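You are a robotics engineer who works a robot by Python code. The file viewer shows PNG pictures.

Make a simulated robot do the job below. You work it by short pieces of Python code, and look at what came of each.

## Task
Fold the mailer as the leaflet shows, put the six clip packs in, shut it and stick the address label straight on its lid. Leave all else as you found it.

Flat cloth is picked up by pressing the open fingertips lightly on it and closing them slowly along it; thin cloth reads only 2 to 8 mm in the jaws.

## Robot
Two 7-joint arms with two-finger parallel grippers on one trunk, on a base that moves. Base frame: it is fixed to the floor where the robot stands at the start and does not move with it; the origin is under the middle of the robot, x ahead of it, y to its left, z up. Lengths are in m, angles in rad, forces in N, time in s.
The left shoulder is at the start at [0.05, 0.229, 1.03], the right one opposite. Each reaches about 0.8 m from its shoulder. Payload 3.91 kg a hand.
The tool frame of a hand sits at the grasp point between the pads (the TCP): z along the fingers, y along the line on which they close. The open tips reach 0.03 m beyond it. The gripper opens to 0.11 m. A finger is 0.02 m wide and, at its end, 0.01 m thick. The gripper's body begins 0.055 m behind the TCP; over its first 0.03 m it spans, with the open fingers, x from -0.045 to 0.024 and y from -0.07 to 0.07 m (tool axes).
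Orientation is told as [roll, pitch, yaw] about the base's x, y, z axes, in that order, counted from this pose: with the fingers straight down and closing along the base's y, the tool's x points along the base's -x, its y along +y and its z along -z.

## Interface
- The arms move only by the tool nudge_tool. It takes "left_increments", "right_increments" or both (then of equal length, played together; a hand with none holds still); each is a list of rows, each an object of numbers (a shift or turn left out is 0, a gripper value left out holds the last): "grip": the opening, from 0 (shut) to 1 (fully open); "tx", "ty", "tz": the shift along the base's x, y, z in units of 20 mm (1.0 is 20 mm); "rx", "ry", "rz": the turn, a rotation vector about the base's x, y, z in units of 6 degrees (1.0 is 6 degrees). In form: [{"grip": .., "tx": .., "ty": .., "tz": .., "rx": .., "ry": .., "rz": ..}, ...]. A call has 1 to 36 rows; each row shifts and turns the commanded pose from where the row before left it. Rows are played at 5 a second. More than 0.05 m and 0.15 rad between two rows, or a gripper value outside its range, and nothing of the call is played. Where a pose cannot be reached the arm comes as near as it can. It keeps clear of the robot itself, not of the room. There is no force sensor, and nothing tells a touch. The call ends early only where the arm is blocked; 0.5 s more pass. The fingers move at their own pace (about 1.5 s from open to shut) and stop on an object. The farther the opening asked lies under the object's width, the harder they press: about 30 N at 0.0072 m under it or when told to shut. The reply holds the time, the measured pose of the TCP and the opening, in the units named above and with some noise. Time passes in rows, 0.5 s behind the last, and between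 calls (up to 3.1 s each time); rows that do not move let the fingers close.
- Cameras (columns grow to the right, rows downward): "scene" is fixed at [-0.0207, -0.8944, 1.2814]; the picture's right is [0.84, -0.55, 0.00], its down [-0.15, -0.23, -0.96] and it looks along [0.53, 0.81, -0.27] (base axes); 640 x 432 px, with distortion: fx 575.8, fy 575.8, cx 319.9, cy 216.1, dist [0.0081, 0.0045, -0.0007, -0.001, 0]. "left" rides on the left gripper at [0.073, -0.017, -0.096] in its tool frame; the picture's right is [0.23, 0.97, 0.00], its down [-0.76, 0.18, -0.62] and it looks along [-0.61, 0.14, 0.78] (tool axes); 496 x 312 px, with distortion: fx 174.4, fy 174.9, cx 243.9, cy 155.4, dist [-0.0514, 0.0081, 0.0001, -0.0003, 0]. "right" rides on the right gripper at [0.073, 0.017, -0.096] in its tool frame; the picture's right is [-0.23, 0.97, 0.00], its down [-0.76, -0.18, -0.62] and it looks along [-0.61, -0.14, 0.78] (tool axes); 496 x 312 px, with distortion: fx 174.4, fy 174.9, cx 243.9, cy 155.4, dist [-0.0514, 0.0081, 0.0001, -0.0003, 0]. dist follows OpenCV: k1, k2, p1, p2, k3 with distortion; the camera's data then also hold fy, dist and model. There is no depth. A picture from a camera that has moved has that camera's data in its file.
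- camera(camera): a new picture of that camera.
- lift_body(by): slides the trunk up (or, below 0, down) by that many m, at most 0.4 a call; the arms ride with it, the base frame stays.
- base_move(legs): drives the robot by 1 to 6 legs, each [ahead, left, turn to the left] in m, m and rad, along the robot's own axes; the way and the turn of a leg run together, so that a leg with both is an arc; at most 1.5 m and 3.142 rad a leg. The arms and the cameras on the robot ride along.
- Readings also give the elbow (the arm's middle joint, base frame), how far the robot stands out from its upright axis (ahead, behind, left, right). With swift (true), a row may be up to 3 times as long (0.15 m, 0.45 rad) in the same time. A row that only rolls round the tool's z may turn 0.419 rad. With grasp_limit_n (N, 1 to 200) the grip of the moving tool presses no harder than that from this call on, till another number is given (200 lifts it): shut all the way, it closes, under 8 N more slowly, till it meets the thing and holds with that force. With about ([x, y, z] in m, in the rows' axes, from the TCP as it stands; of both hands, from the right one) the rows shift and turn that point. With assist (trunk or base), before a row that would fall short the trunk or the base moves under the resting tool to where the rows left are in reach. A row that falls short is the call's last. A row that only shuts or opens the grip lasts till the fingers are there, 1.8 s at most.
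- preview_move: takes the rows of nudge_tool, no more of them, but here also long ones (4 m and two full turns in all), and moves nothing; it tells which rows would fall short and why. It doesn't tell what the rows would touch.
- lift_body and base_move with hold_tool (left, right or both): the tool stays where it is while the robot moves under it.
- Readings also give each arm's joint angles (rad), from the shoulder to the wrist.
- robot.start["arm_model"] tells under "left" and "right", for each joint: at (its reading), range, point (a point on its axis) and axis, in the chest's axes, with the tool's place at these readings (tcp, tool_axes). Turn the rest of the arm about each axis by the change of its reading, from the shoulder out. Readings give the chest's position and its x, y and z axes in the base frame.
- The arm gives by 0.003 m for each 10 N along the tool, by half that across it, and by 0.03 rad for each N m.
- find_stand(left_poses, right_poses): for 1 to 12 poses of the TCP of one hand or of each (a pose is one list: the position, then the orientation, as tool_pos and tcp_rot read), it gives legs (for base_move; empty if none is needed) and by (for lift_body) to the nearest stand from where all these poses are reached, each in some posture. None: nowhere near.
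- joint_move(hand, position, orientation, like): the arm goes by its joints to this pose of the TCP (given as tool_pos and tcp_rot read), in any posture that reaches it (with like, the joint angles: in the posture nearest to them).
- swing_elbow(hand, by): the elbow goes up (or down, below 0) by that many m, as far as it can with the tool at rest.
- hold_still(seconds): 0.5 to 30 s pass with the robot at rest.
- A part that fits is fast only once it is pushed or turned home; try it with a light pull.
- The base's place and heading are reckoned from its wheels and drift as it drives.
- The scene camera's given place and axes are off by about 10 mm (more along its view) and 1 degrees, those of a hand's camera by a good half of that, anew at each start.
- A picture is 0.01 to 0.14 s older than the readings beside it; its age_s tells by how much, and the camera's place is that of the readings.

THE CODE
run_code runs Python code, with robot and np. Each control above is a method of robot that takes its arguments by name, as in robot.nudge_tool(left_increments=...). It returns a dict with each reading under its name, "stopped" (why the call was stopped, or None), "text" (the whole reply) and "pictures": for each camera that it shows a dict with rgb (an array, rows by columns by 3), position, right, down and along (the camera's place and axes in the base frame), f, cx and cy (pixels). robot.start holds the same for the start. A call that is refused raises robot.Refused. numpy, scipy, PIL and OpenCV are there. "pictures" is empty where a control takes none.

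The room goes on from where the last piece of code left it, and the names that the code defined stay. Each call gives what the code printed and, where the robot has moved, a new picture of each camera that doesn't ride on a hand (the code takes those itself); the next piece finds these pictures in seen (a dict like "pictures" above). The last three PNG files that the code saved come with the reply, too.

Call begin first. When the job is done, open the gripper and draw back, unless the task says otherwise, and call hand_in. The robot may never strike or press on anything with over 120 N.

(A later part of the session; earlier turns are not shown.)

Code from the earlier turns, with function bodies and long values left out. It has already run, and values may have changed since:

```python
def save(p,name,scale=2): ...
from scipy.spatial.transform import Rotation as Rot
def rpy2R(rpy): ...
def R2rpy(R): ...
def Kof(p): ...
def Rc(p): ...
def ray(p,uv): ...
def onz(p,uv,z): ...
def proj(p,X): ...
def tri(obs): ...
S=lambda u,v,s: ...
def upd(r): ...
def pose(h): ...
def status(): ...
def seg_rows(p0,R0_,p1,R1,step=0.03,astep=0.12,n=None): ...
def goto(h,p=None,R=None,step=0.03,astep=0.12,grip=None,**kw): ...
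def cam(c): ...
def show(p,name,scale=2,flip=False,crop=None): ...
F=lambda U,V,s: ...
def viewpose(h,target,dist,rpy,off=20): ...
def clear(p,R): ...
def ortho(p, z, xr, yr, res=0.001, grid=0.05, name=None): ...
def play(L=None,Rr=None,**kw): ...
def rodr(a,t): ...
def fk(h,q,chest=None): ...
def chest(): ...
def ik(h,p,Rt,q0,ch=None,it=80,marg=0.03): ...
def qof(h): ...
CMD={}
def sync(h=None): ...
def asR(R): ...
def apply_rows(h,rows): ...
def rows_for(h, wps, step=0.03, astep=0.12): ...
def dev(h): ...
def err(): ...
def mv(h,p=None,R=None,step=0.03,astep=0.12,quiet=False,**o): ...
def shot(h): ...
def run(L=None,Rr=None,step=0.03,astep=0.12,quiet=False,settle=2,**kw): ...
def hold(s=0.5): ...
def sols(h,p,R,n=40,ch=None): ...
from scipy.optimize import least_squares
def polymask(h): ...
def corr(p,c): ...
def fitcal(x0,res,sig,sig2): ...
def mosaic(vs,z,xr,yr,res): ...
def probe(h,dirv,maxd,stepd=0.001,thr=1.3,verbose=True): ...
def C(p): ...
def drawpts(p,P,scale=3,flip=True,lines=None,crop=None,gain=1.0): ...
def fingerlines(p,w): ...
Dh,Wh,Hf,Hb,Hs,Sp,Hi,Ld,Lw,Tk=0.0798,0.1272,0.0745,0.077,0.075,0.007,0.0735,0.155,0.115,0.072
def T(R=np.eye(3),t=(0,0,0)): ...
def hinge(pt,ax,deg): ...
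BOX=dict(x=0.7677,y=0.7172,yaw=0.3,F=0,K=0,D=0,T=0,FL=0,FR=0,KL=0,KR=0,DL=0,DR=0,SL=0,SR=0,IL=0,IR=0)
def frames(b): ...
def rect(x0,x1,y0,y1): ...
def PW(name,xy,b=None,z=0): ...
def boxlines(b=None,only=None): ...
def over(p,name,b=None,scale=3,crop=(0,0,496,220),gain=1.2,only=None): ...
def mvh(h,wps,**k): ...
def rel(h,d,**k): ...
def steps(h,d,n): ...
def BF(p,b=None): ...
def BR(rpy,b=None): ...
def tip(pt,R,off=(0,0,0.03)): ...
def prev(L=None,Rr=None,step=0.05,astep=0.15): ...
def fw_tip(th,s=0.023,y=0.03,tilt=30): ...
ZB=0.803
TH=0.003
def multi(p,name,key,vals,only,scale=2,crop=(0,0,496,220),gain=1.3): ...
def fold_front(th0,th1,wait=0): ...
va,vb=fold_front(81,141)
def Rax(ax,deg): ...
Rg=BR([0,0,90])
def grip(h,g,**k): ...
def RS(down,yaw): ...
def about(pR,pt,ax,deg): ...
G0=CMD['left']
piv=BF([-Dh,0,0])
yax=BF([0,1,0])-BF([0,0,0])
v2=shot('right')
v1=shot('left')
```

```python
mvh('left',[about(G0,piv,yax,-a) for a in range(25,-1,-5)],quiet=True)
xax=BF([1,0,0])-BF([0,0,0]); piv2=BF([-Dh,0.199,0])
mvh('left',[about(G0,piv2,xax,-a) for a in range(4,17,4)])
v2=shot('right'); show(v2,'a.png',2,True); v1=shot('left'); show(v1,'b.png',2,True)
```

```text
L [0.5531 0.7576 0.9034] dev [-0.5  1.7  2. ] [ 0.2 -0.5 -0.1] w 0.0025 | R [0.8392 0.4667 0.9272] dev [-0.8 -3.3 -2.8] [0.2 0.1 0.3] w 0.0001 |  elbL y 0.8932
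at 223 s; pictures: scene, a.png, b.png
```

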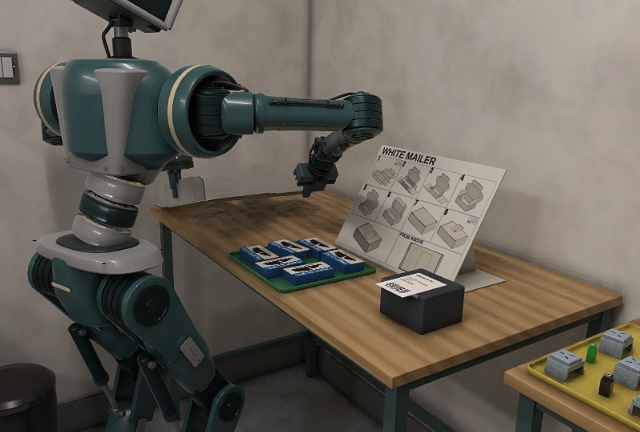

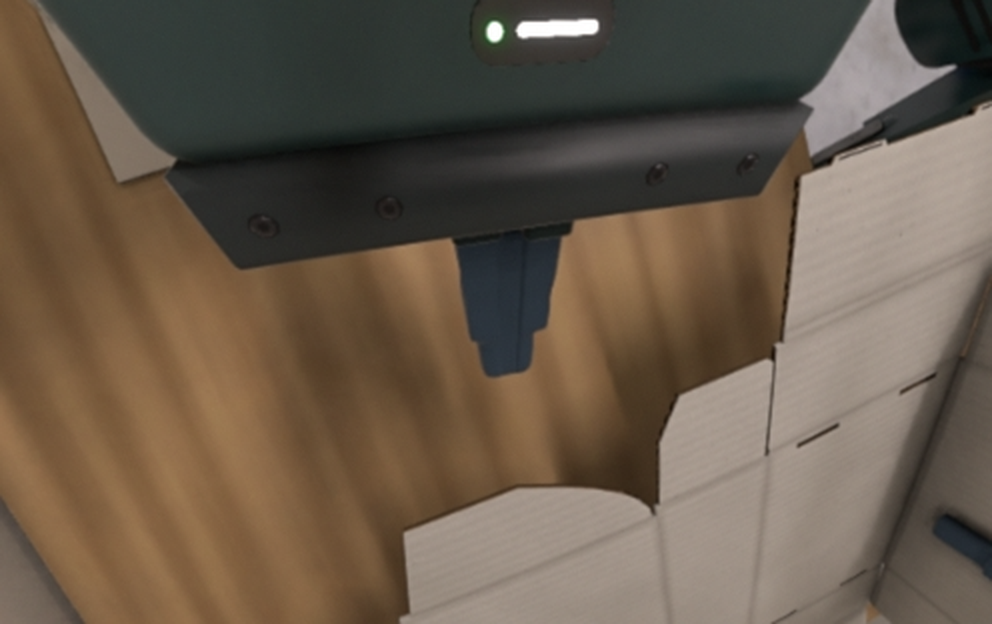

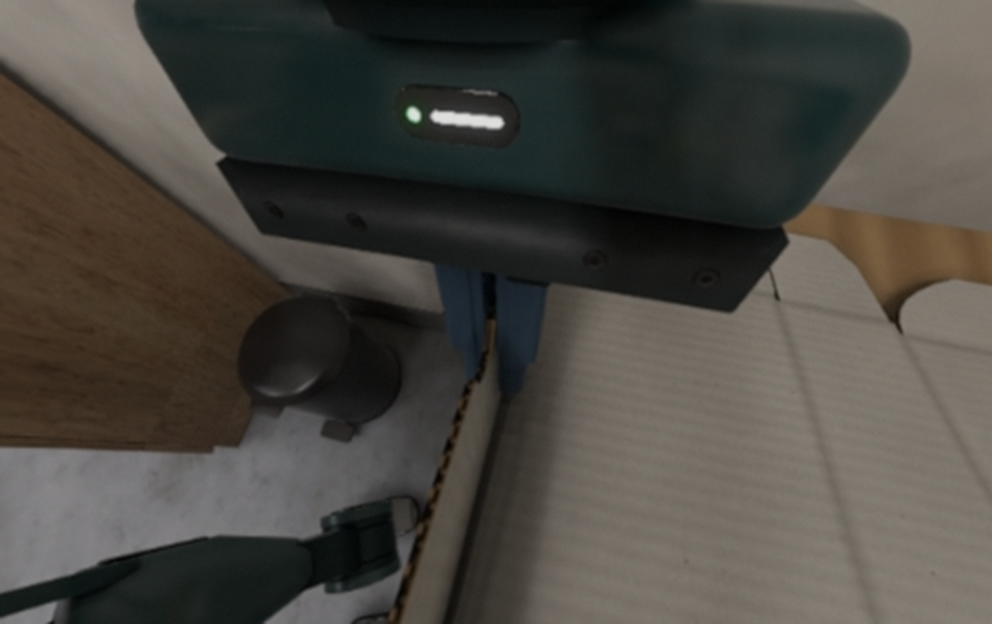

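```python
def onplane(p,uv,pt,n):
    o,d=ray(C(p),uv); return o+d*((np.array(pt)-o)@np.array(n))/(d@np.array(n))
print([onplane(v2,F(*uv,2),[0,0.548,0],[0,1,0]) for uv in ((519,487),(404,533),(676,394))])
Rs=RS(35,-5)
mvh('right',[tip([0.872,0.515,0.865],Rs),tip([0.877,0.55,0.825],Rs),tip([0.88,0.582,0.817],Rs)],step=0.015)
v2=shot('right'); show(v2,'a.png',2,True); status()
```

```text
[array([0.8568, 0.548 , 0.9108]), array([0.9106, 0.548 , 0.9101]), array([0.7613, 0.548 , 0.8908])]
L [0.5532 0.7577 0.9032] dev [-0.4  1.8  1.8] [ 0.2 -0.5 -0.1] w 0.0025 | R [0.8769 0.5539 0.8312] dev [-1.  -3.6 -3. ] [ 0.2 -0.1  0.5] w 0.0001 |  elbL y 0.8932
left [0.5532 0.7577 0.9032] [-0.5 15.8 90.6] w 0.0025 q [0.82, 1.084, -0.958, 1.939, -1.644, 1.515, -1.22] elb [0.2607, 0.8932, 1.0762]
right [0.8769 0.5539 0.8312] [  0.2  55.2 -94.4] w 0.0001 q [1.087, 0.469, -1.515, 1.084, -1.011, 0.464, -1.079] elb [0.7108, 0.1624, 1.0489]
t 225.2 stopped None base [0.2937, 0.3689, 0.402] chest [0.2951, 0.3679, 1.1784]
at 225 s; pictures: scene, a.png
```

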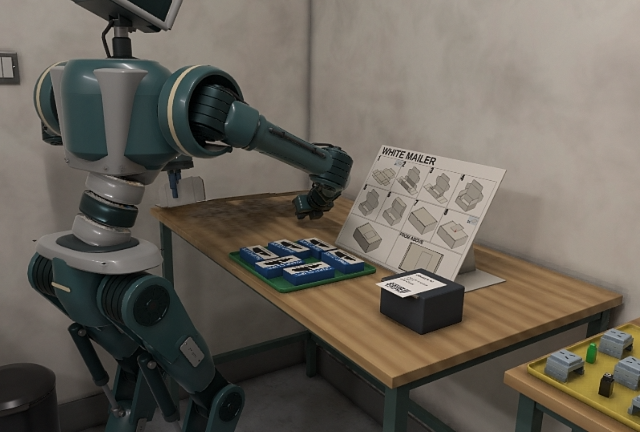

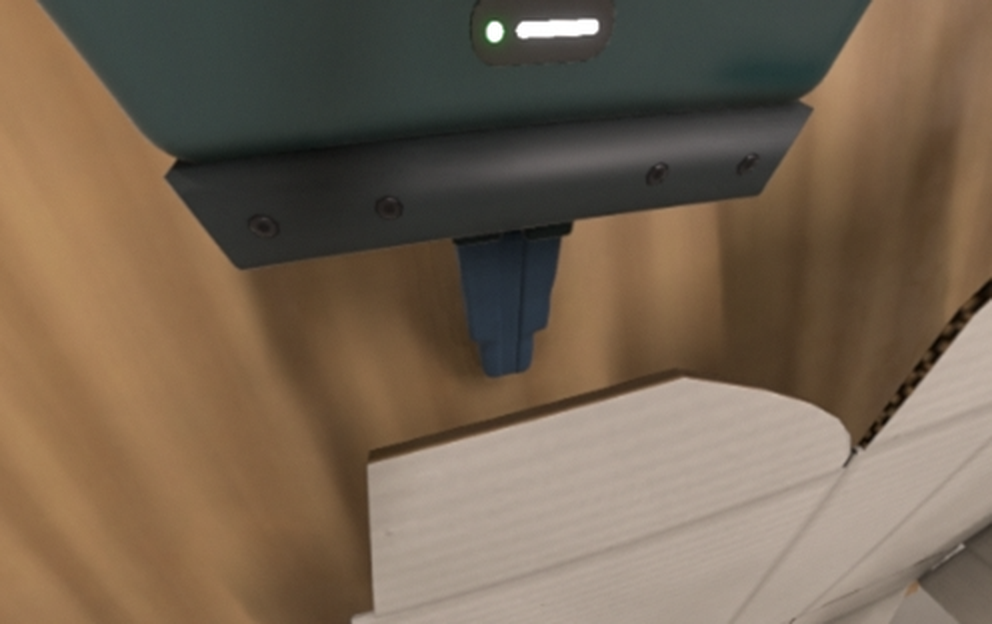

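```python
mvh('left',[about(G0,piv2,xax,-a) for a in range(12,-1,-3)])
v2=shot('right'); show(v2,'a.png',2,True)
grip('left',0.4)
rel('left',[0,0,0.075],quiet=True)
Rhold=BR([0,-18,0])
mvh('left',[tip(BF([-0.045,-0.02,0.11]),Rhold)+(dict(grip=1),)],quiet=True)
v1=shot('left'); over(v1,'b.png',scale=2)
v2=shot('right'); show(v2,'c.png',2,True)
```

```text
L [0.5532 0.7379 0.857 ] dev [-0.7  3.   3. ] [ 0.  -0.3  0.2] w 0.0028 | R [0.8769 0.5535 0.831 ] dev [-1.  -4.  -3.2] [ 0.2 -0.1  0.5] w 0.0001 |  elbL y 0.8813
left width 0.0439
at 233 s; pictures: scene, a.png, b.png, c.png
```

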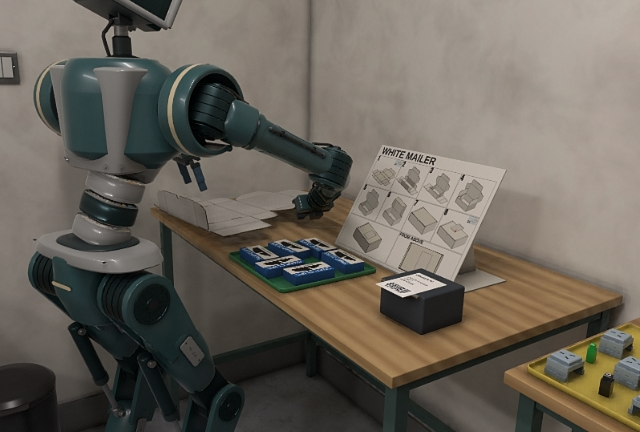

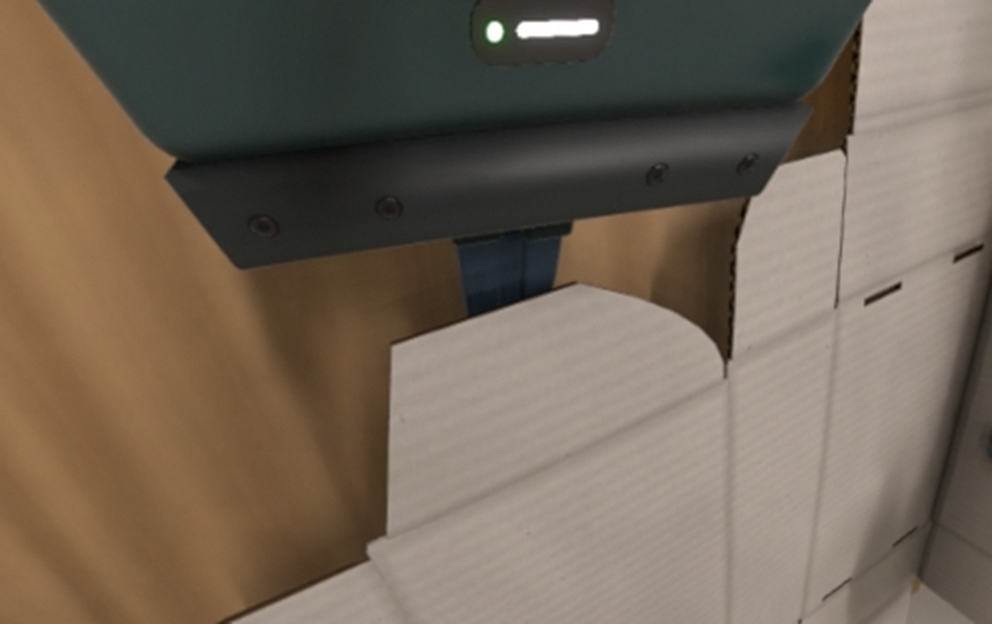

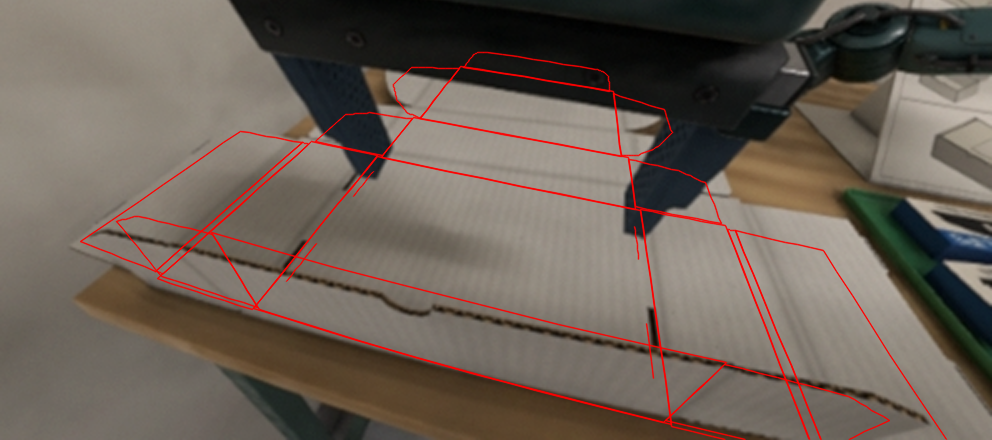

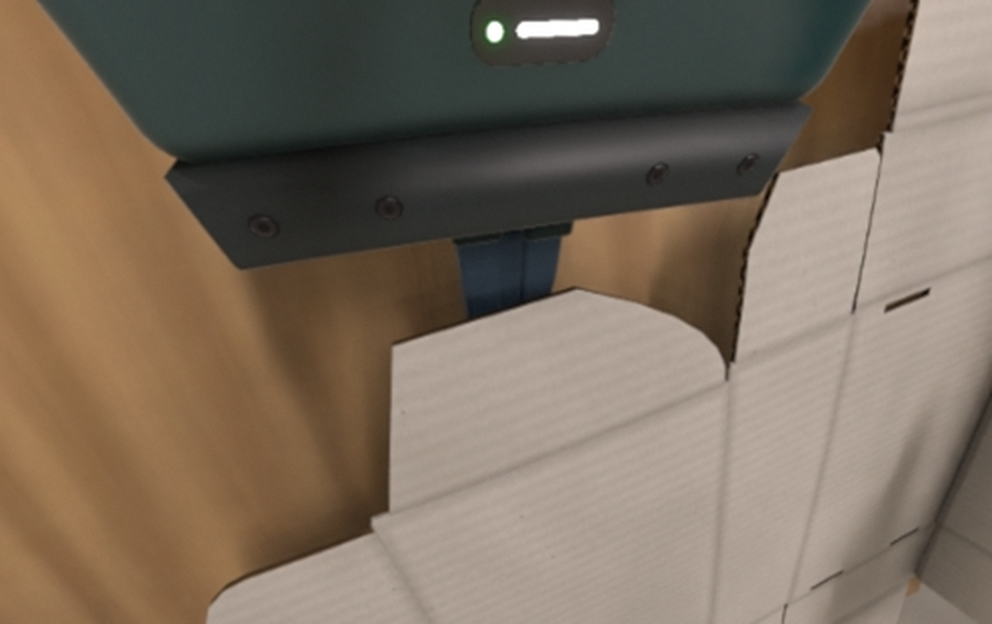

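```python
RO=(0.01,0,0.03)
mvh('left',[tip(BF([-0.033,-0.035,0.06]),Rhold,RO),tip(BF([-0.033,-0.035,0.015]),Rhold,RO)],step=0.015,quiet=True)
mvh('left',[tip(BF([-0.033,-0.035,-0.006]),Rhold,RO)],step=0.004)
b=dict(BOX,K=18,D=0)
v1=shot('left'); over(v1,'a.png',b,scale=2)
v2=shot('right'); over(v2,'b.png',b,scale=2)
```

```text
L [0.6032 0.6833 0.8342] dev [-0.   2.8  5.6] [-0.1 -0.3 -0.1] w 0.1101 | R [0.8766 0.5536 0.8307] dev [-1.3 -3.9 -3.5] [ 0.2 -0.2  0.4] w 0.0001 |  elbL y 0.8716
at 236 s; pictures: scene, a.png, b.png
```

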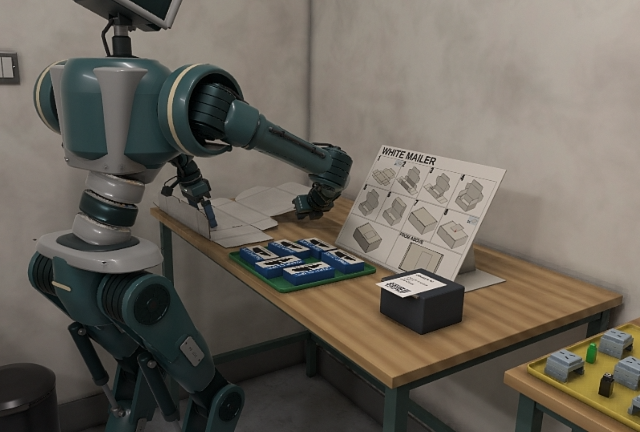

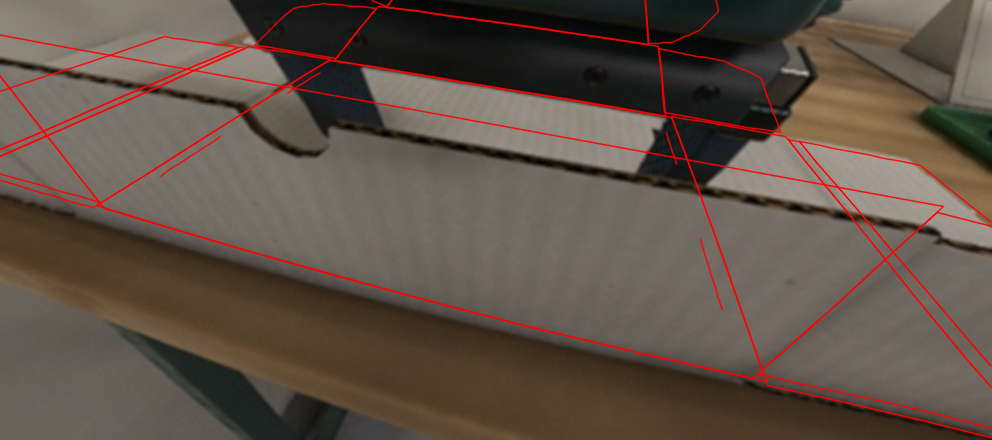

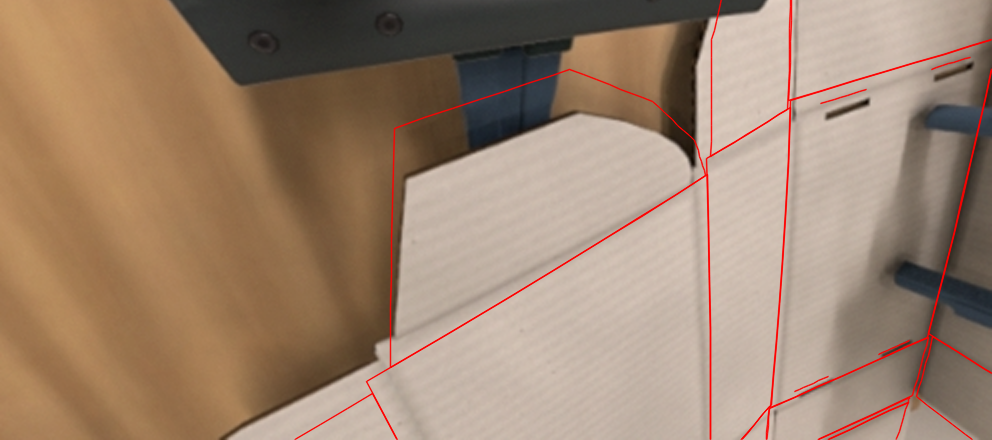

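```python
BOX.update(x=0.6365,y=0.720,yaw=1.8,F=78)
def kpose(phi,r,y,down,yaw):
    t=np.radians(phi); return tip(BF([Dh+r*np.cos(t),y,r*np.sin(t)]),Rax('z',BOX['yaw'])@RS(down,yaw))
tp=CMD['right'][0]+CMD['right'][1]@[0,0,0.03]
def toB(P,b=None):
    b=b or BOX; return Rot.from_euler('z',-b['yaw'],degrees=True).apply(np.array(P)-[b['x'],b['y'],ZB])
print(toB(tp))
keys=np.array([[5,0.16,-0.143,35,-7],[15,0.16,-0.128,33,-3],[30,0.152,-0.115,30,5],[45,0.145,-0.108,28,13],[70,0.135,-0.103,25,24],[105,0.13,-0.10,25,28]])
def kp(phi): return kpose(phi,*[np.interp(phi,keys[:,0],keys[:,i]) for i in range(1,5)])
prev(Rr=[kp(a) for a in range(10,106,10)])
mvh('right',[kp(a) for a in range(10,46,5)],step=0.012)
v2=shot('right'); show(v2,'a.png',2,True); status()
```

```text
[ 0.239  -0.1456  0.014 ]
every row is in reach
L [0.6029 0.6834 0.8336] dev [-0.3  2.9  5. ] [-0.   0.   0.2] w 0.1102 | R [0.8317 0.5881 0.9189] dev [ 2.8 -4.1 -0.7] [ 0.5 -0.2 -0. ] w 0.0001 |  elbL y 0.8737
left [0.6029 0.6834 0.8336] [  0. -18.   1.] w 0.1102 q [0.862, 0.881, -1.323, 2.063, -2.328, 1.276, -2.34] elb [0.3123, 0.8737, 1.0463]
right [0.8317 0.5881 0.9189] [  0.6  62.4 -74.7] w 0.0001 q [1.127, 0.436, -1.356, 1.121, -0.901, 0.782, -1.295] elb [0.7156, 0.1802, 1.0595]
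t 240.1 stopped None base [0.2937, 0.3689, 0.402] chest [0.2943, 0.3685, 1.181]
at 240 s; pictures: scene, a.png
```

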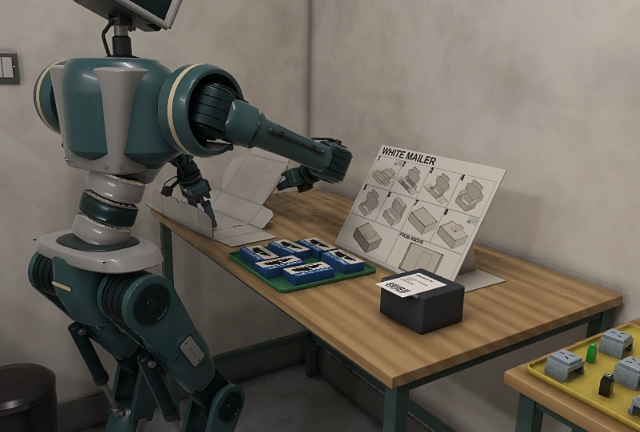

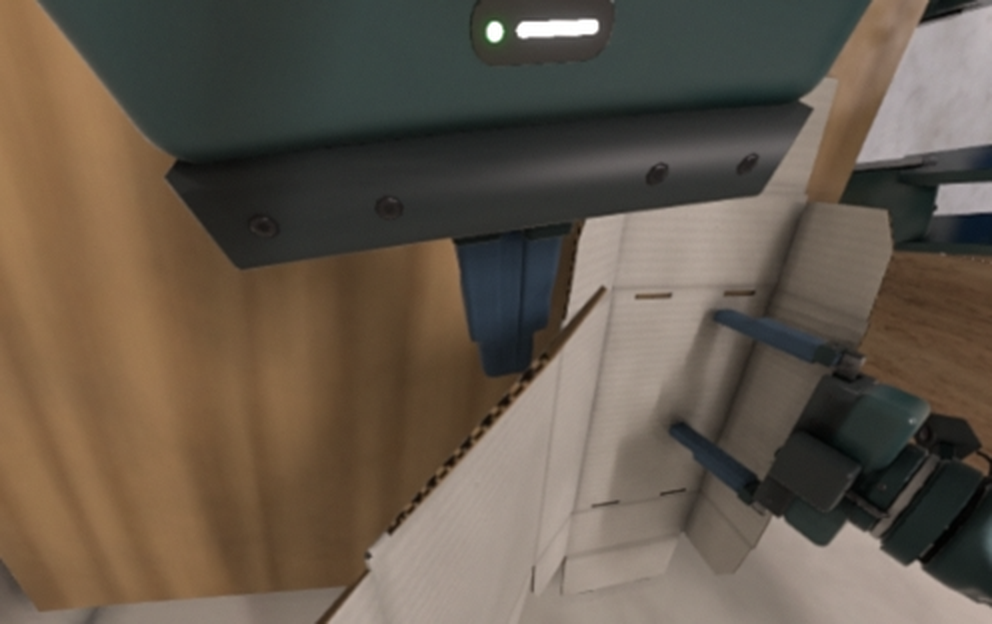

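```python
mvh('right',[kp(a) for a in range(50,101,5)],step=0.012)
v2=shot('right'); over(v2,'a.png',dict(BOX,K=95,D=18),scale=2,crop=(0,0,496,312)); status()
```

```text
L [0.6031 0.6834 0.8335] dev [-0.1  2.9  4.9] [ 0.1 -0.1  0.2] w 0.1099 | R [0.7126 0.5946 0.9448] dev [ 2.6 -3.1  0.4] [ 0.4 -0.   0. ] w 0.0001 |  elbL y 0.8739
left [0.6031 0.6834 0.8335] [  0.1 -18.1   1. ] w 0.1099 q [0.864, 0.881, -1.321, 2.065, -2.327, 1.279, -2.34] elb [0.3142, 0.8739, 1.0457]
right [0.7126 0.5946 0.9448] [  0.5  65.4 -60.3] w 0.0001 q [1.126, 0.499, -1.415, 1.47, -0.902, 0.763, -1.251] elb [0.7157, 0.1553, 1.0604]
t 242.8 stopped None base [0.2937, 0.3689, 0.402] chest [0.294, 0.3678, 1.1791]
at 243 s; pictures: scene, a.png
```

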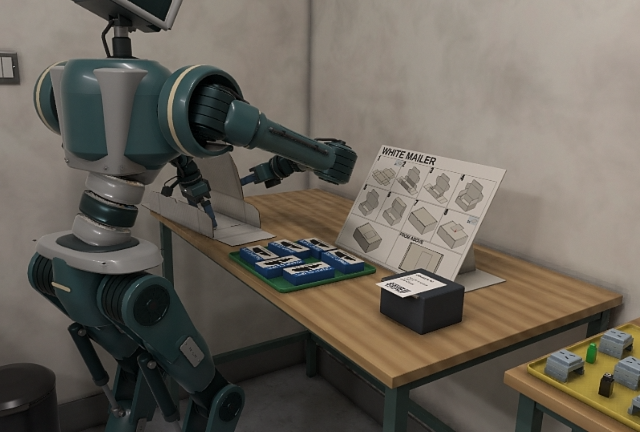

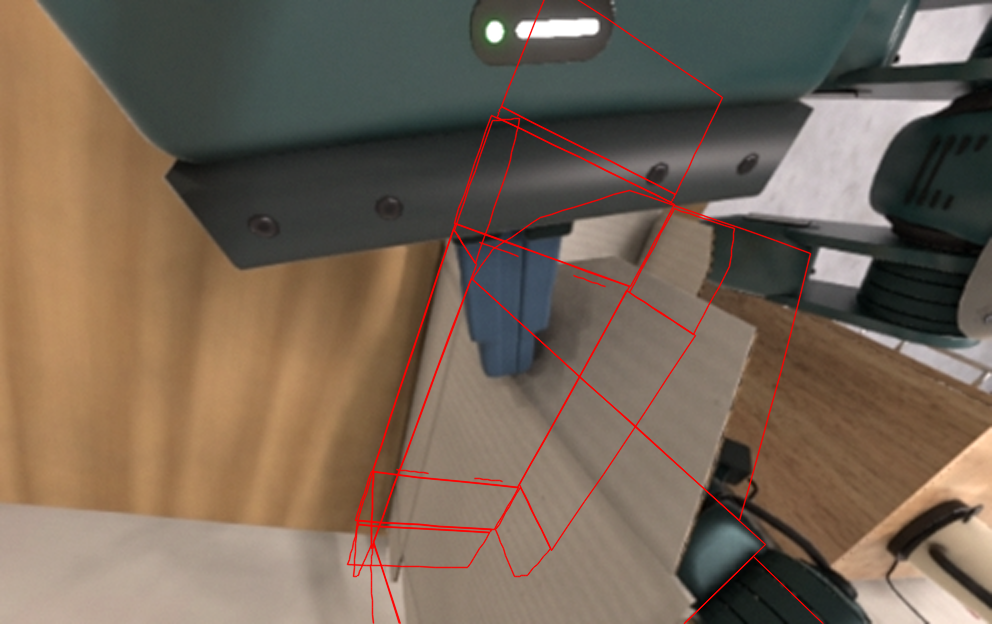

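```python
mvh('right',[kp(a) for a in range(90,44,-5)],step=0.012)
v2=shot('right'); over(v2,'a.png',dict(BOX,K=55,D=0),scale=2,crop=(0,0,496,312),only=['B','K','D','F'])
v1=shot('left'); over(v1,'b.png',dict(BOX,K=55,D=0),scale=2,only=['B','K','D','F'])
```

```text
L [0.6031 0.6831 0.8335] dev [-0.1  2.6  4.9] [ 0.1 -0.1  0.2] w 0.1103 | R [0.8294 0.5885 0.9195] dev [ 0.5 -3.7 -0.1] [ 0.4 -0.1  0.2] w 0.0001 |  elbL y 0.872
at 246 s; pictures: scene, a.png, b.png
```

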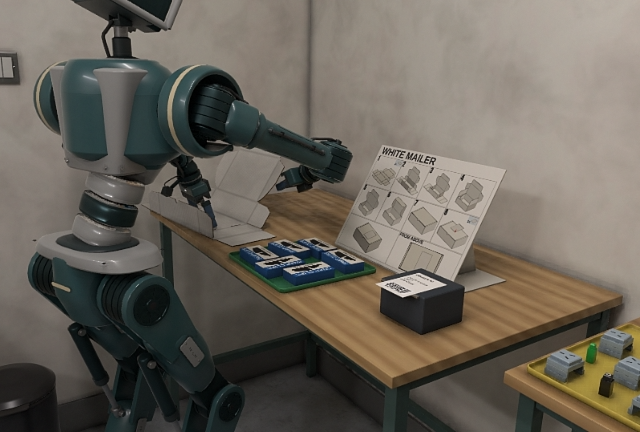

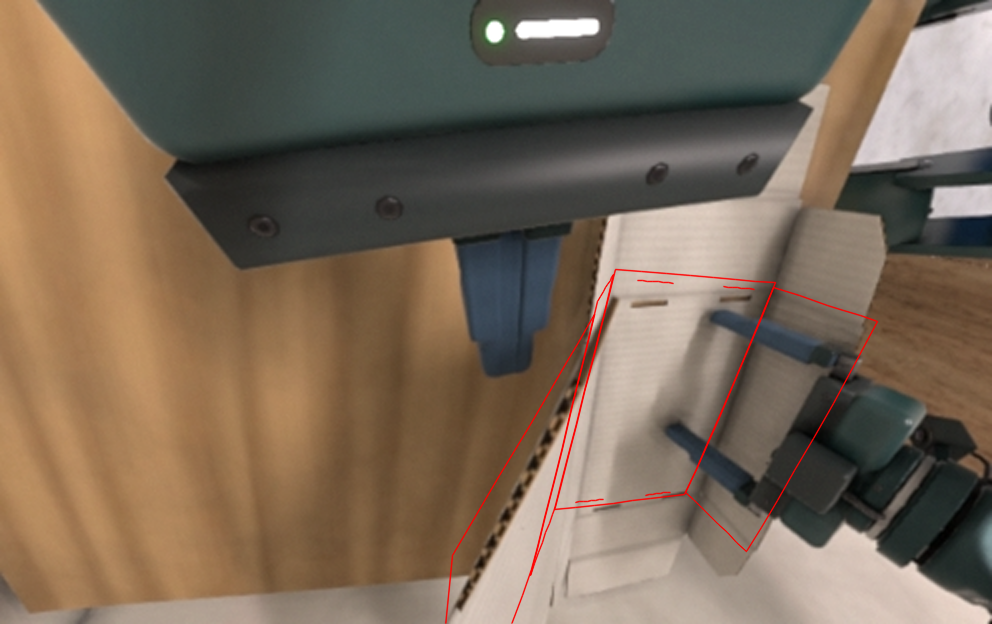

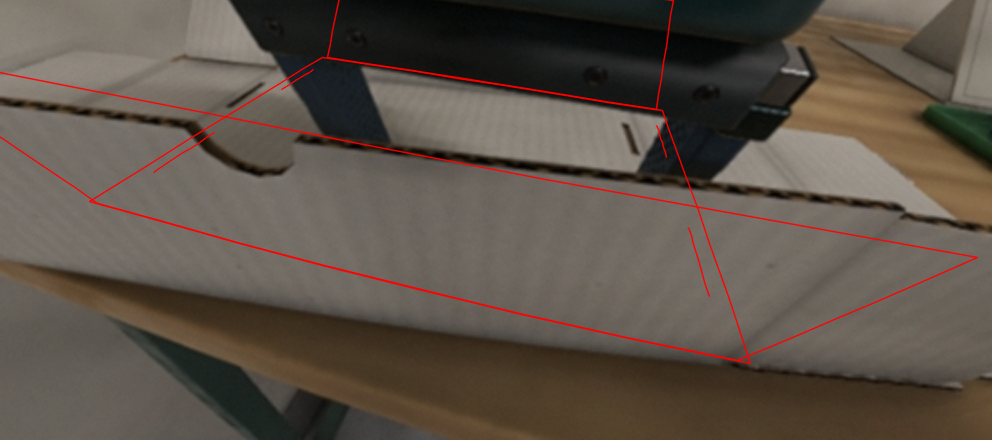

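```python
def FC(U,V,s,crop=(0,0,496,312)): return (crop[2]-(U+.5)/s-.5,crop[3]-(V+.5)/s-.5)
C220=(0,0,496,220)
def fit(obs,keys,b=None,apply=True):
    b=dict(b or BOX)
    def res(x):
        b.update(dict(zip(keys,x))); out=[]
        for o in obs:
            p,uv,name,xy=o[:4]; out.append(proj(C(p),PW(name,xy,b,o[4] if len(o)>4 else 0))[0]-uv)
        return np.concatenate(out)
    s=least_squares(res,[b[k] for k in keys],x_scale=[0.01 if k in 'xy' else 3 for k in keys]); res(s.x)
    print({k:round(float(b[k]),4 if k in 'xy' else 1) for k in keys},'res px',np.abs(s.fun).reshape(-1,2).max(1).round(1))
    if apply: BOX.update({k:float(b[k]) for k in keys})
    return b
SLOT={'RB':(0.042,-0.12),'RF':(-0.042,-0.12),'LB':(0.042,0.12),'LF':(-0.042,0.12)}
fit([(v2,FC(649,304,2),'B',SLOT['RB']),(v2,FC(735,298,2),'B',SLOT['RF']),(v2,FC(607,508,2),'B',SLOT['LB']),(v2,FC(676,496,2),'B',SLOT['LF']),
     (v1,FC(245,95,2,C220),'B',SLOT['LB']),(v1,FC(630,139,2,C220),'B',SLOT['RB']),(v1,FC(902,208,2,C220),'F',(-Dh-Hf,-0.123))],['x','y','yaw','F'])
print(PW('IL',(0.074,0.2857)),PW('IL',(-0.074,0.2857)),PW('B',(-Dh,Wh)))
BOX['K']=58
over(v2,'a.png',scale=2,crop=(0,0,496,312),only=['B','K','D','F','DR'])
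```

```text
{'x': 0.6215, 'y': 0.7339, 'yaw': 7.6, 'F': 85.8} res px [1.2 0.8 0.9 0.5 1.3 1.1 0.6]
[0.6573 1.0269 0.803 ] [0.5106 1.0074 0.803 ] [0.5256 0.8495 0.803 ]
at 246 s; pictures: a.png
```

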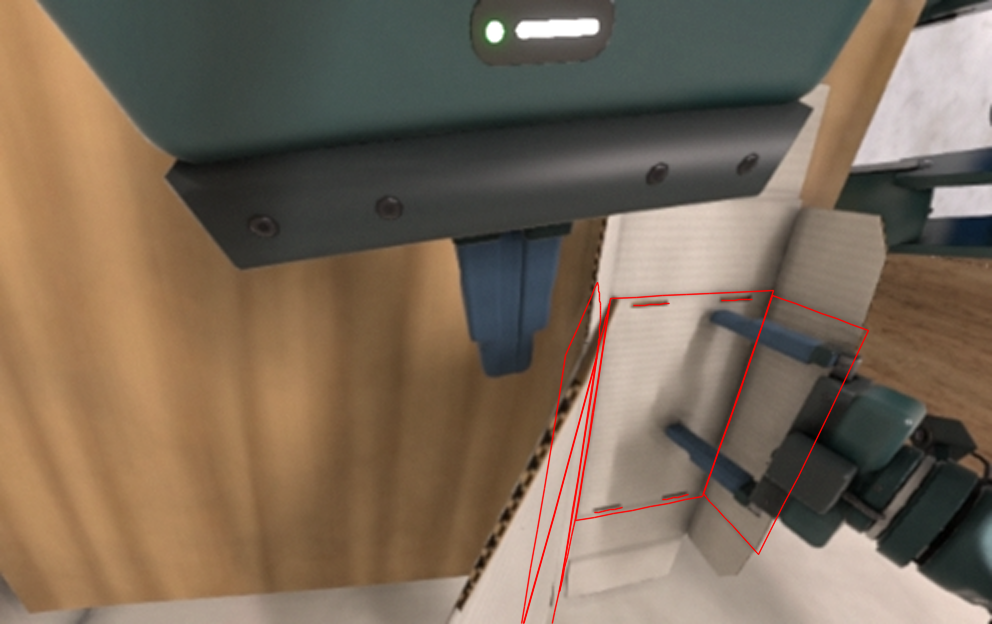

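```python
mvh('right',[([0.82,0.47,0.96],RS(40,5)),([0.76,0.42,0.98],RS(55,10))],quiet=True)
mvh('left',[(CMD['left'][0]+[0.005,0,0.05],None),(CMD['left'][0]+[0.0,0.01,0.11],None)],quiet=True)
pg_=BF([-Dh-0.003,-0.07,0.145])
mvh('left',[(pg_+[0,0.03,0],BR([0,0,80]),dict(grip=0.4)),(pg_+[0,0.02,0],BR([0,0,170])),(pg_,BR([0,0,260])),(pg_,BR([0,0,270]))],quiet=True)
mv('left',BF([-Dh-0.003,-0.07,0.075]))
v1=shot('left'); over(v1,'a.png',scale=2,only=['B','K','F','FR','SR']); status()
```

```text
L [0.5478 0.6568 0.8796] dev [-0.8  3.1  1.6] [ 0.3 -0.  -0.1] w 0.0446 | R [0.7601 0.4172 0.9791] dev [ 0.1 -2.8 -0.9] [-0.1 -0.   0.3] w 0.0001 |  elbL y 0.8684
left [0.5478 0.6568 0.8796] [  0.1   0.3 -82.6] w 0.0446 q [0.951, 0.826, -1.272, 2.162, -2.009, 1.655, 2.557] elb [0.3377, 0.8684, 1.0516]
right [0.7601 0.4172 0.9791] [  0.   34.9 -79.7] w 0.0001 q [1.6, 0.983, -1.752, 1.946, -1.326, 0.864, -0.51] elb [0.7014, 0.023, 1.1808]
t 259.7 stopped None base [0.2937, 0.3689, 0.402] chest [0.2938, 0.3681, 1.1791]
at 260 s; pictures: scene, a.png
```

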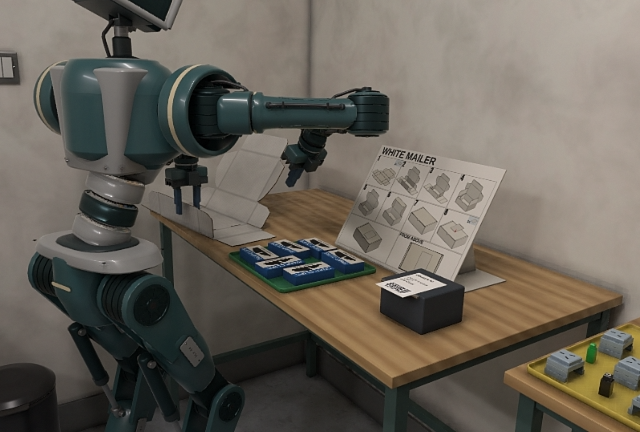

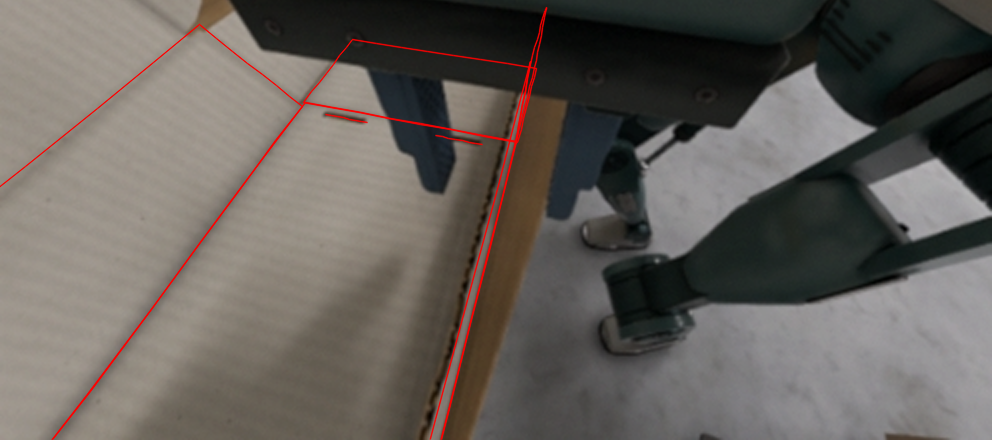

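```python
BOX['F']=90
mv('left',BF([-Dh-0.001,-0.07,0.038]),quiet=True); grip('left',0)
def carry(h,x,y,yaw,dz=0.0,n=None,step=0.012):
    # move the gripped box to a new pose on the table
    pB=toB(CMD[h][0]); RB=Rax('z',-BOX['yaw'])@CMD[h][1]; b0=dict(BOX)
    n=n or max(2,int(abs(yaw-b0['yaw'])/5)+1); w=[]
    for s in np.linspace(0,1,n+1)[1:]:
        b=dict(b0,x=b0['x']+s*(x-b0['x']),y=b0['y']+s*(y-b0['y']),yaw=b0['yaw']+s*(yaw-b0['yaw']))
        w.append((BF(pB+[0,0,dz],b),Rax('z',b['yaw'])@RB))
    mvh(h,w,step=step); BOX.update(x=x,y=y,yaw=yaw)
carry('left',0.65,0.695,0)
mvh('right',[([0.83,0.49,0.95],RS(30,10)),kpose(42,0.14,-0.14,28,13),kpose(45,0.14,-0.10,28,13)],quiet=True)
v1=shot('left'); over(v1,'a.png',scale=2,only=['B','K','F','FR','SR'])
v2=shot('right'); over(v2,'b.png',scale=2,crop=(0,0,496,312),only=['B','K','D','F'])
```

```text
left width 0.0027
L [0.5683 0.6273 0.8432] dev [-0.9  2.3  2.2] [ 0.3 -0.  -0. ] w 0.0025 | R [0.7601 0.4174 0.9791] dev [ 0.1 -2.6 -0.9] [-0.1 -0.1  0.3] w 0.0001 |  elbL y 0.8485
at 265 s; pictures: scene, a.png, b.png
```

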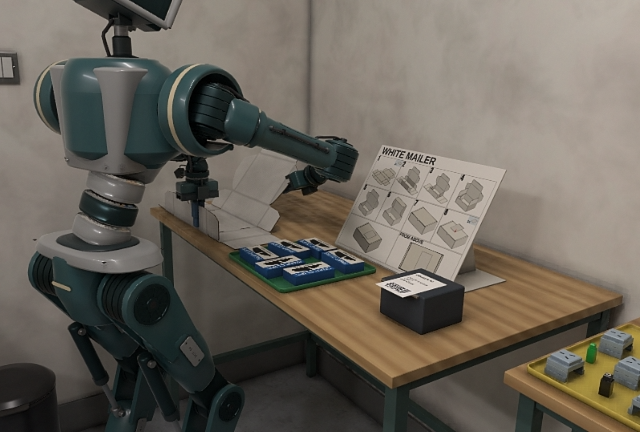

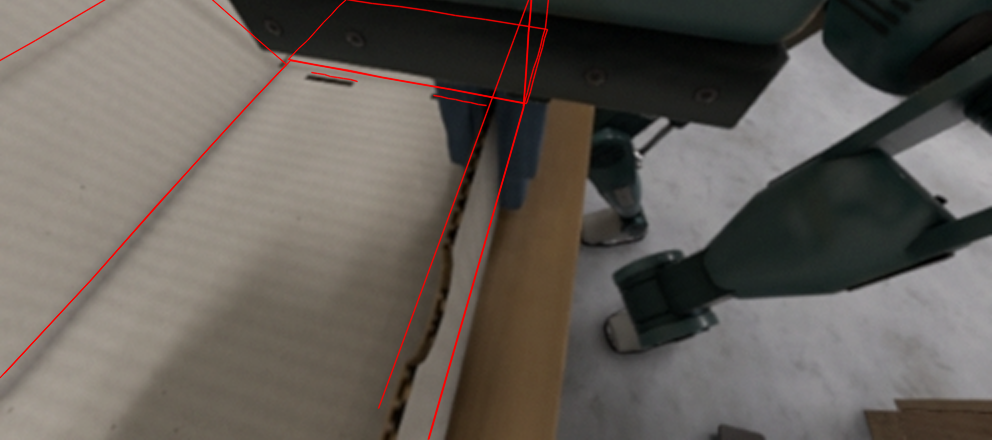

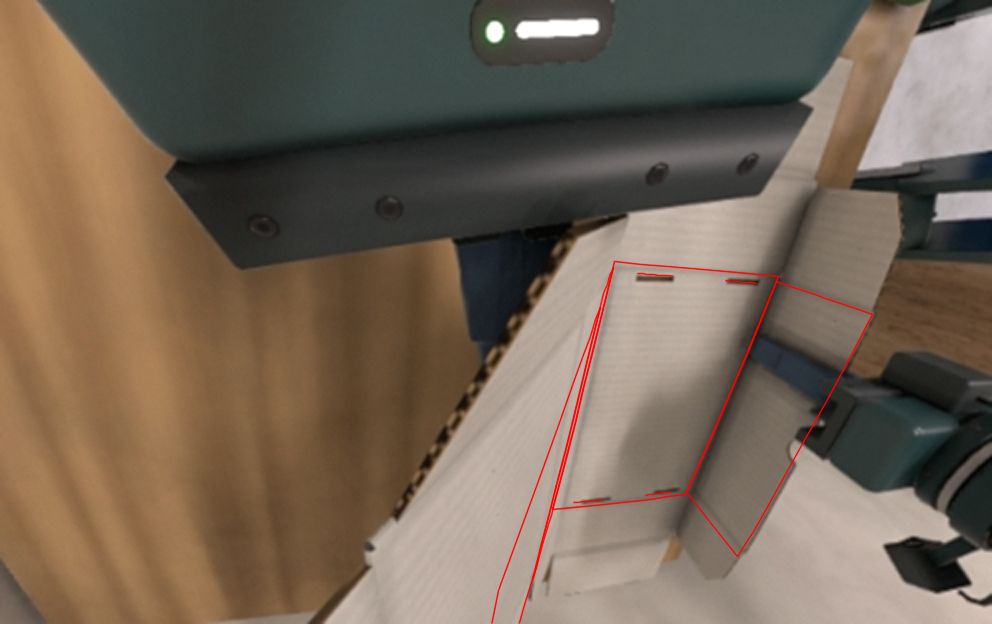

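```python
BOX.update(y=0.697)
TIPC=[np.array([a,b,0.03]) for a in (-.0095,.0095) for b in (-.0095,.0095)]
def push_pose(name,xy,R,b=None,side=-1,corners=None,extra=0.0):
    # tip corner touches the outer (side=-1) or inner (+1) face; tip centre over xy
    R=asR(R); M=frames(b or BOX)[name]; n=M[:3,2]*(-side); P=(M@np.array([xy[0],xy[1],-TH if side<0 else 0,1]))[:3]
    cs=corners or TIPC; c0=np.mean(cs,0); dmax=max((R@(c-c0))@n for c in cs)
    return P+n*(extra-dmax)-R@c0,R
keys=np.array([[45,0.14,-0.10,28,13],[70,0.13,-0.098,25,26],[95,0.115,-0.098,27,35]])
mvh('right',[kp(a) for a in range(50,96,5)],step=0.015,quiet=True)
Rk=RS(30,37)
def kw(th,r=0.058): return push_pose('K',(Dh+r,-0.10),Rk,dict(BOX,K=th))
mvh('right',[kw(100,0.085),kw(103,0.07),kw(106),kw(110)],step=0.012)
v1=shot('left'); over(v1,'a.png',dict(BOX,K=110),scale=2,only=['B','K'])
v2=shot('right'); over(v2,'b.png',dict(BOX,K=110),scale=2,crop=(0,0,496,312),only=['B','K','D'])
```

```text
L [0.5687 0.6281 0.8431] dev [-0.5  3.1  2.1] [ 0.3  0.1 -0. ] w 0.0028 | R [0.7344 0.574  0.8754] dev [-0.8 -2.3 -0.6] [0.3 0.1 0.4] w 0.0001 |  elbL y 0.8484
at 270 s; pictures: scene, a.png, b.png
```

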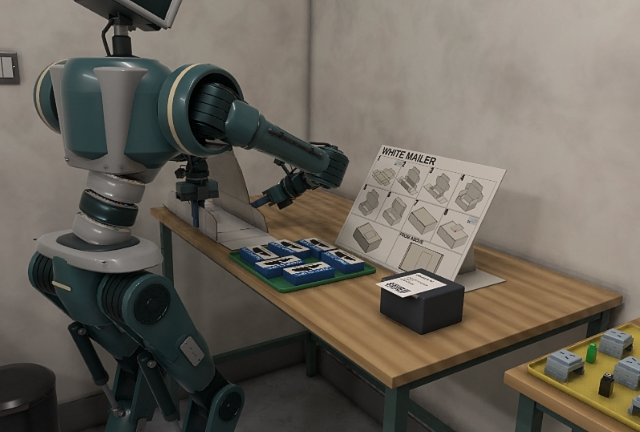

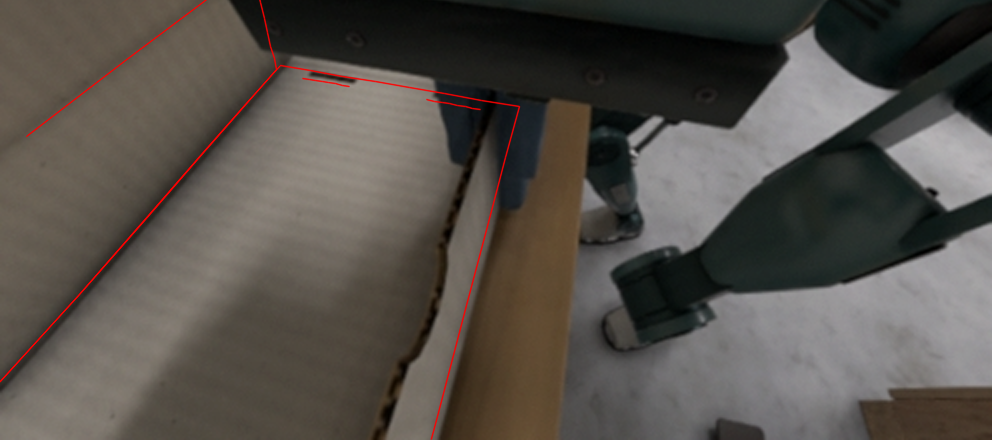

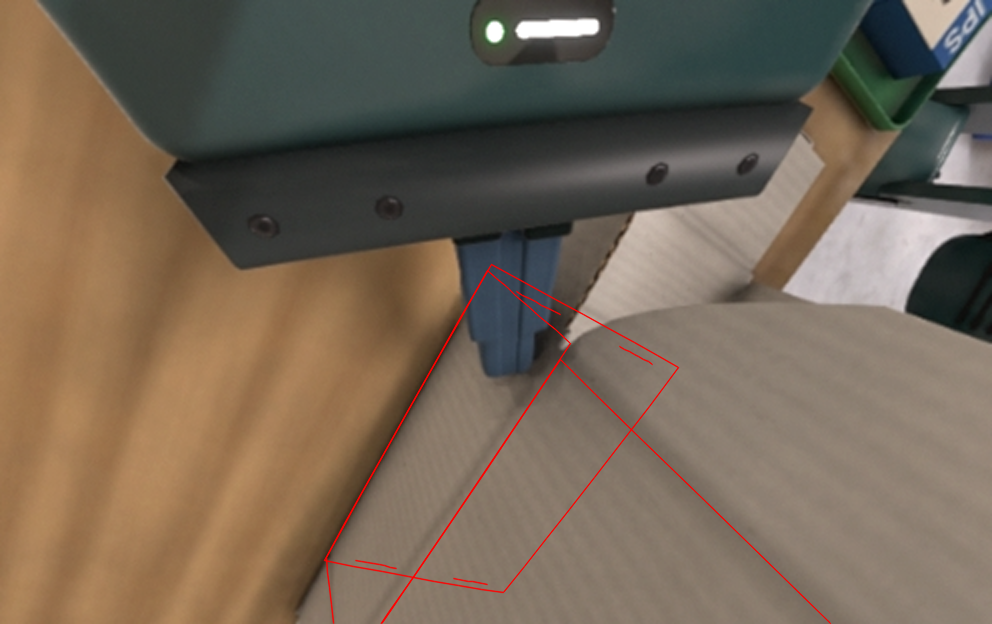

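```python
mvh('right',[kw(a) for a in (115,120,125,130,133,136)],step=0.012)
v1=shot('left'); multi(v1,'a.png','K',[130,140],['K'])
mvh('right',[kw(a) for a in (130,120,110,100,90)]+[(kw(90)[0]+[0.025,-0.02,0.01],None)],step=0.012)
v1=shot('left'); multi(v1,'b.png','K',[80,90,100],['K'])
v2=shot('right'); multi(v2,'c.png','K',[80,90,100],['K'],crop=(0,0,496,312))
```

```text
L [0.5672 0.6289 0.8432] dev [-2.   3.9  2.2] [ 0.2  0.5 -0.1] w 0.0028 | R [0.7168 0.573  0.8687] dev [ 4.6 -3.3  1.6] [ 0.4 -0.2 -0. ] w 0.0001 |  elbL y 0.8507
L [0.5691 0.6286 0.8434] dev [-0.1  3.6  2.4] [ 0.2 -0.  -0. ] w 0.0028 | R [0.7831 0.5533 0.8858] dev [-0.8 -3.  -0.2] [ 0.2 -0.   0.3] w 0.0001 |  elbL y 0.8497
at 274 s; pictures: scene, a.png, b.png, c.png
```

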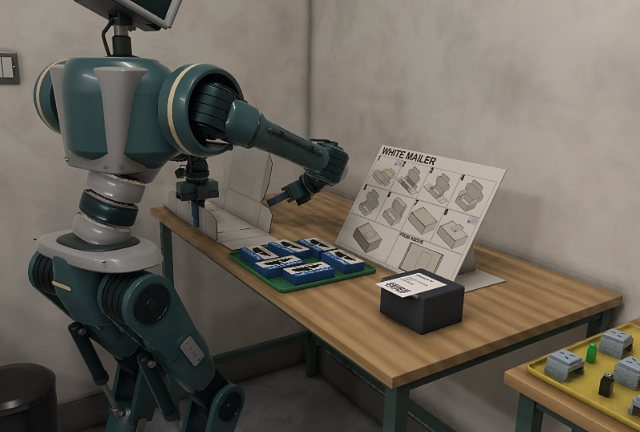

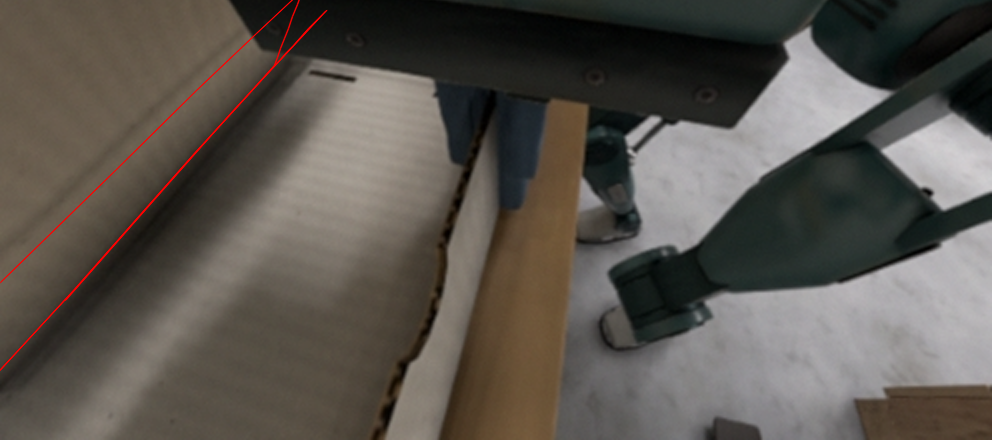

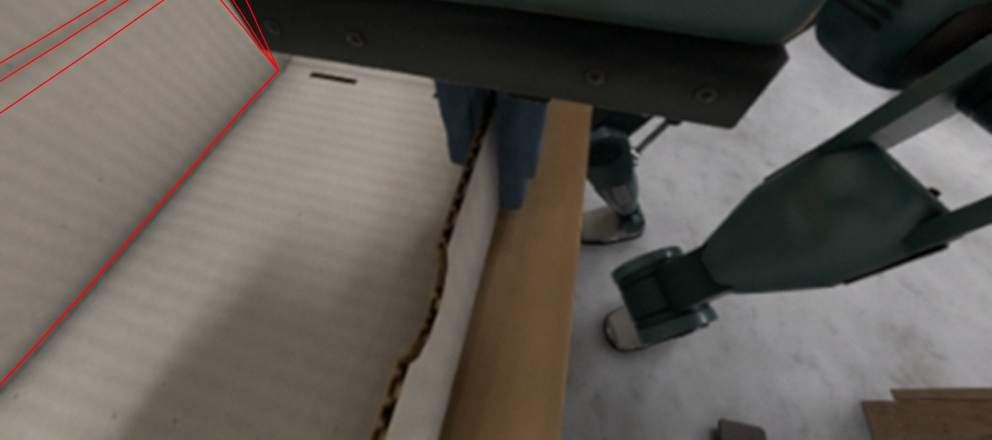

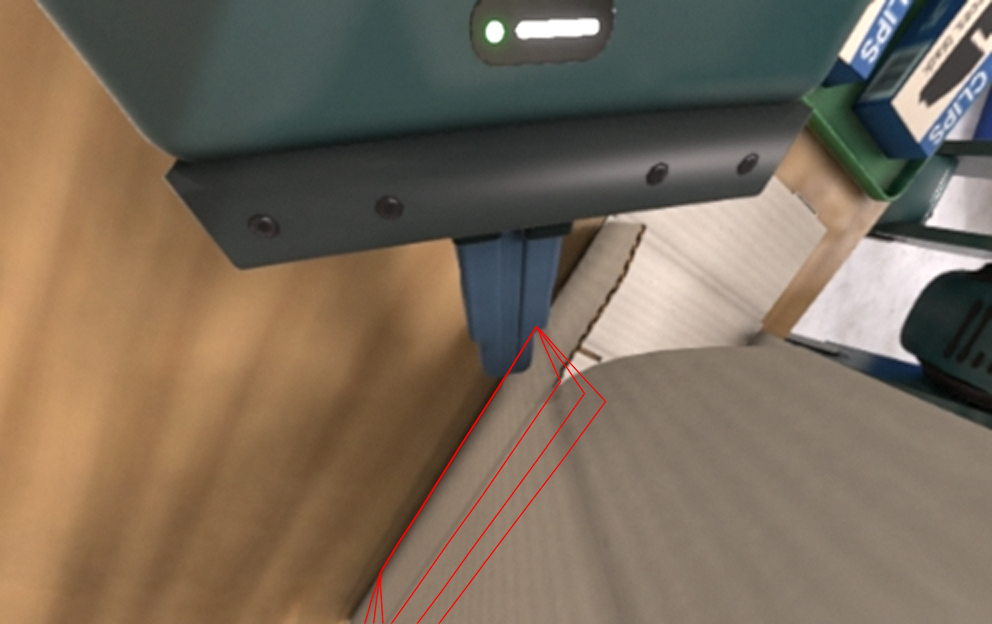

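```python
def fold_back(th):
    mvh('right',[kw(a) for a in list(range(80,th,8))+[th]],step=0.012)
    va=shot('left')
    mvh('right',[kw(a) for a in range(th-10,85,-12)]+[(kw(90)[0]+[0.025,-0.02,0.01],None)],step=0.012,quiet=True)
    return va,shot('left'),shot('right')
va,v1,v2=fold_back(148)
multi(va,'a.png','K',[130,140],['K'],crop=(248,60,496,220)); multi(v2,'c.png','K',[80,90,100],['K'],crop=(120,0,370,220),scale=3)
```

```text
L [0.5654 0.6284 0.8423] dev [-3.8  3.4  1.3] [ 0.2  0.9 -0.4] w 0.0028 | R [0.7089 0.5721 0.8624] dev [ 6.  -4.2  3.1] [ 0.6 -0.5 -0.3] w 0.0001 |  elbL y 0.8507
at 279 s; pictures: scene, a.png, c.png
```

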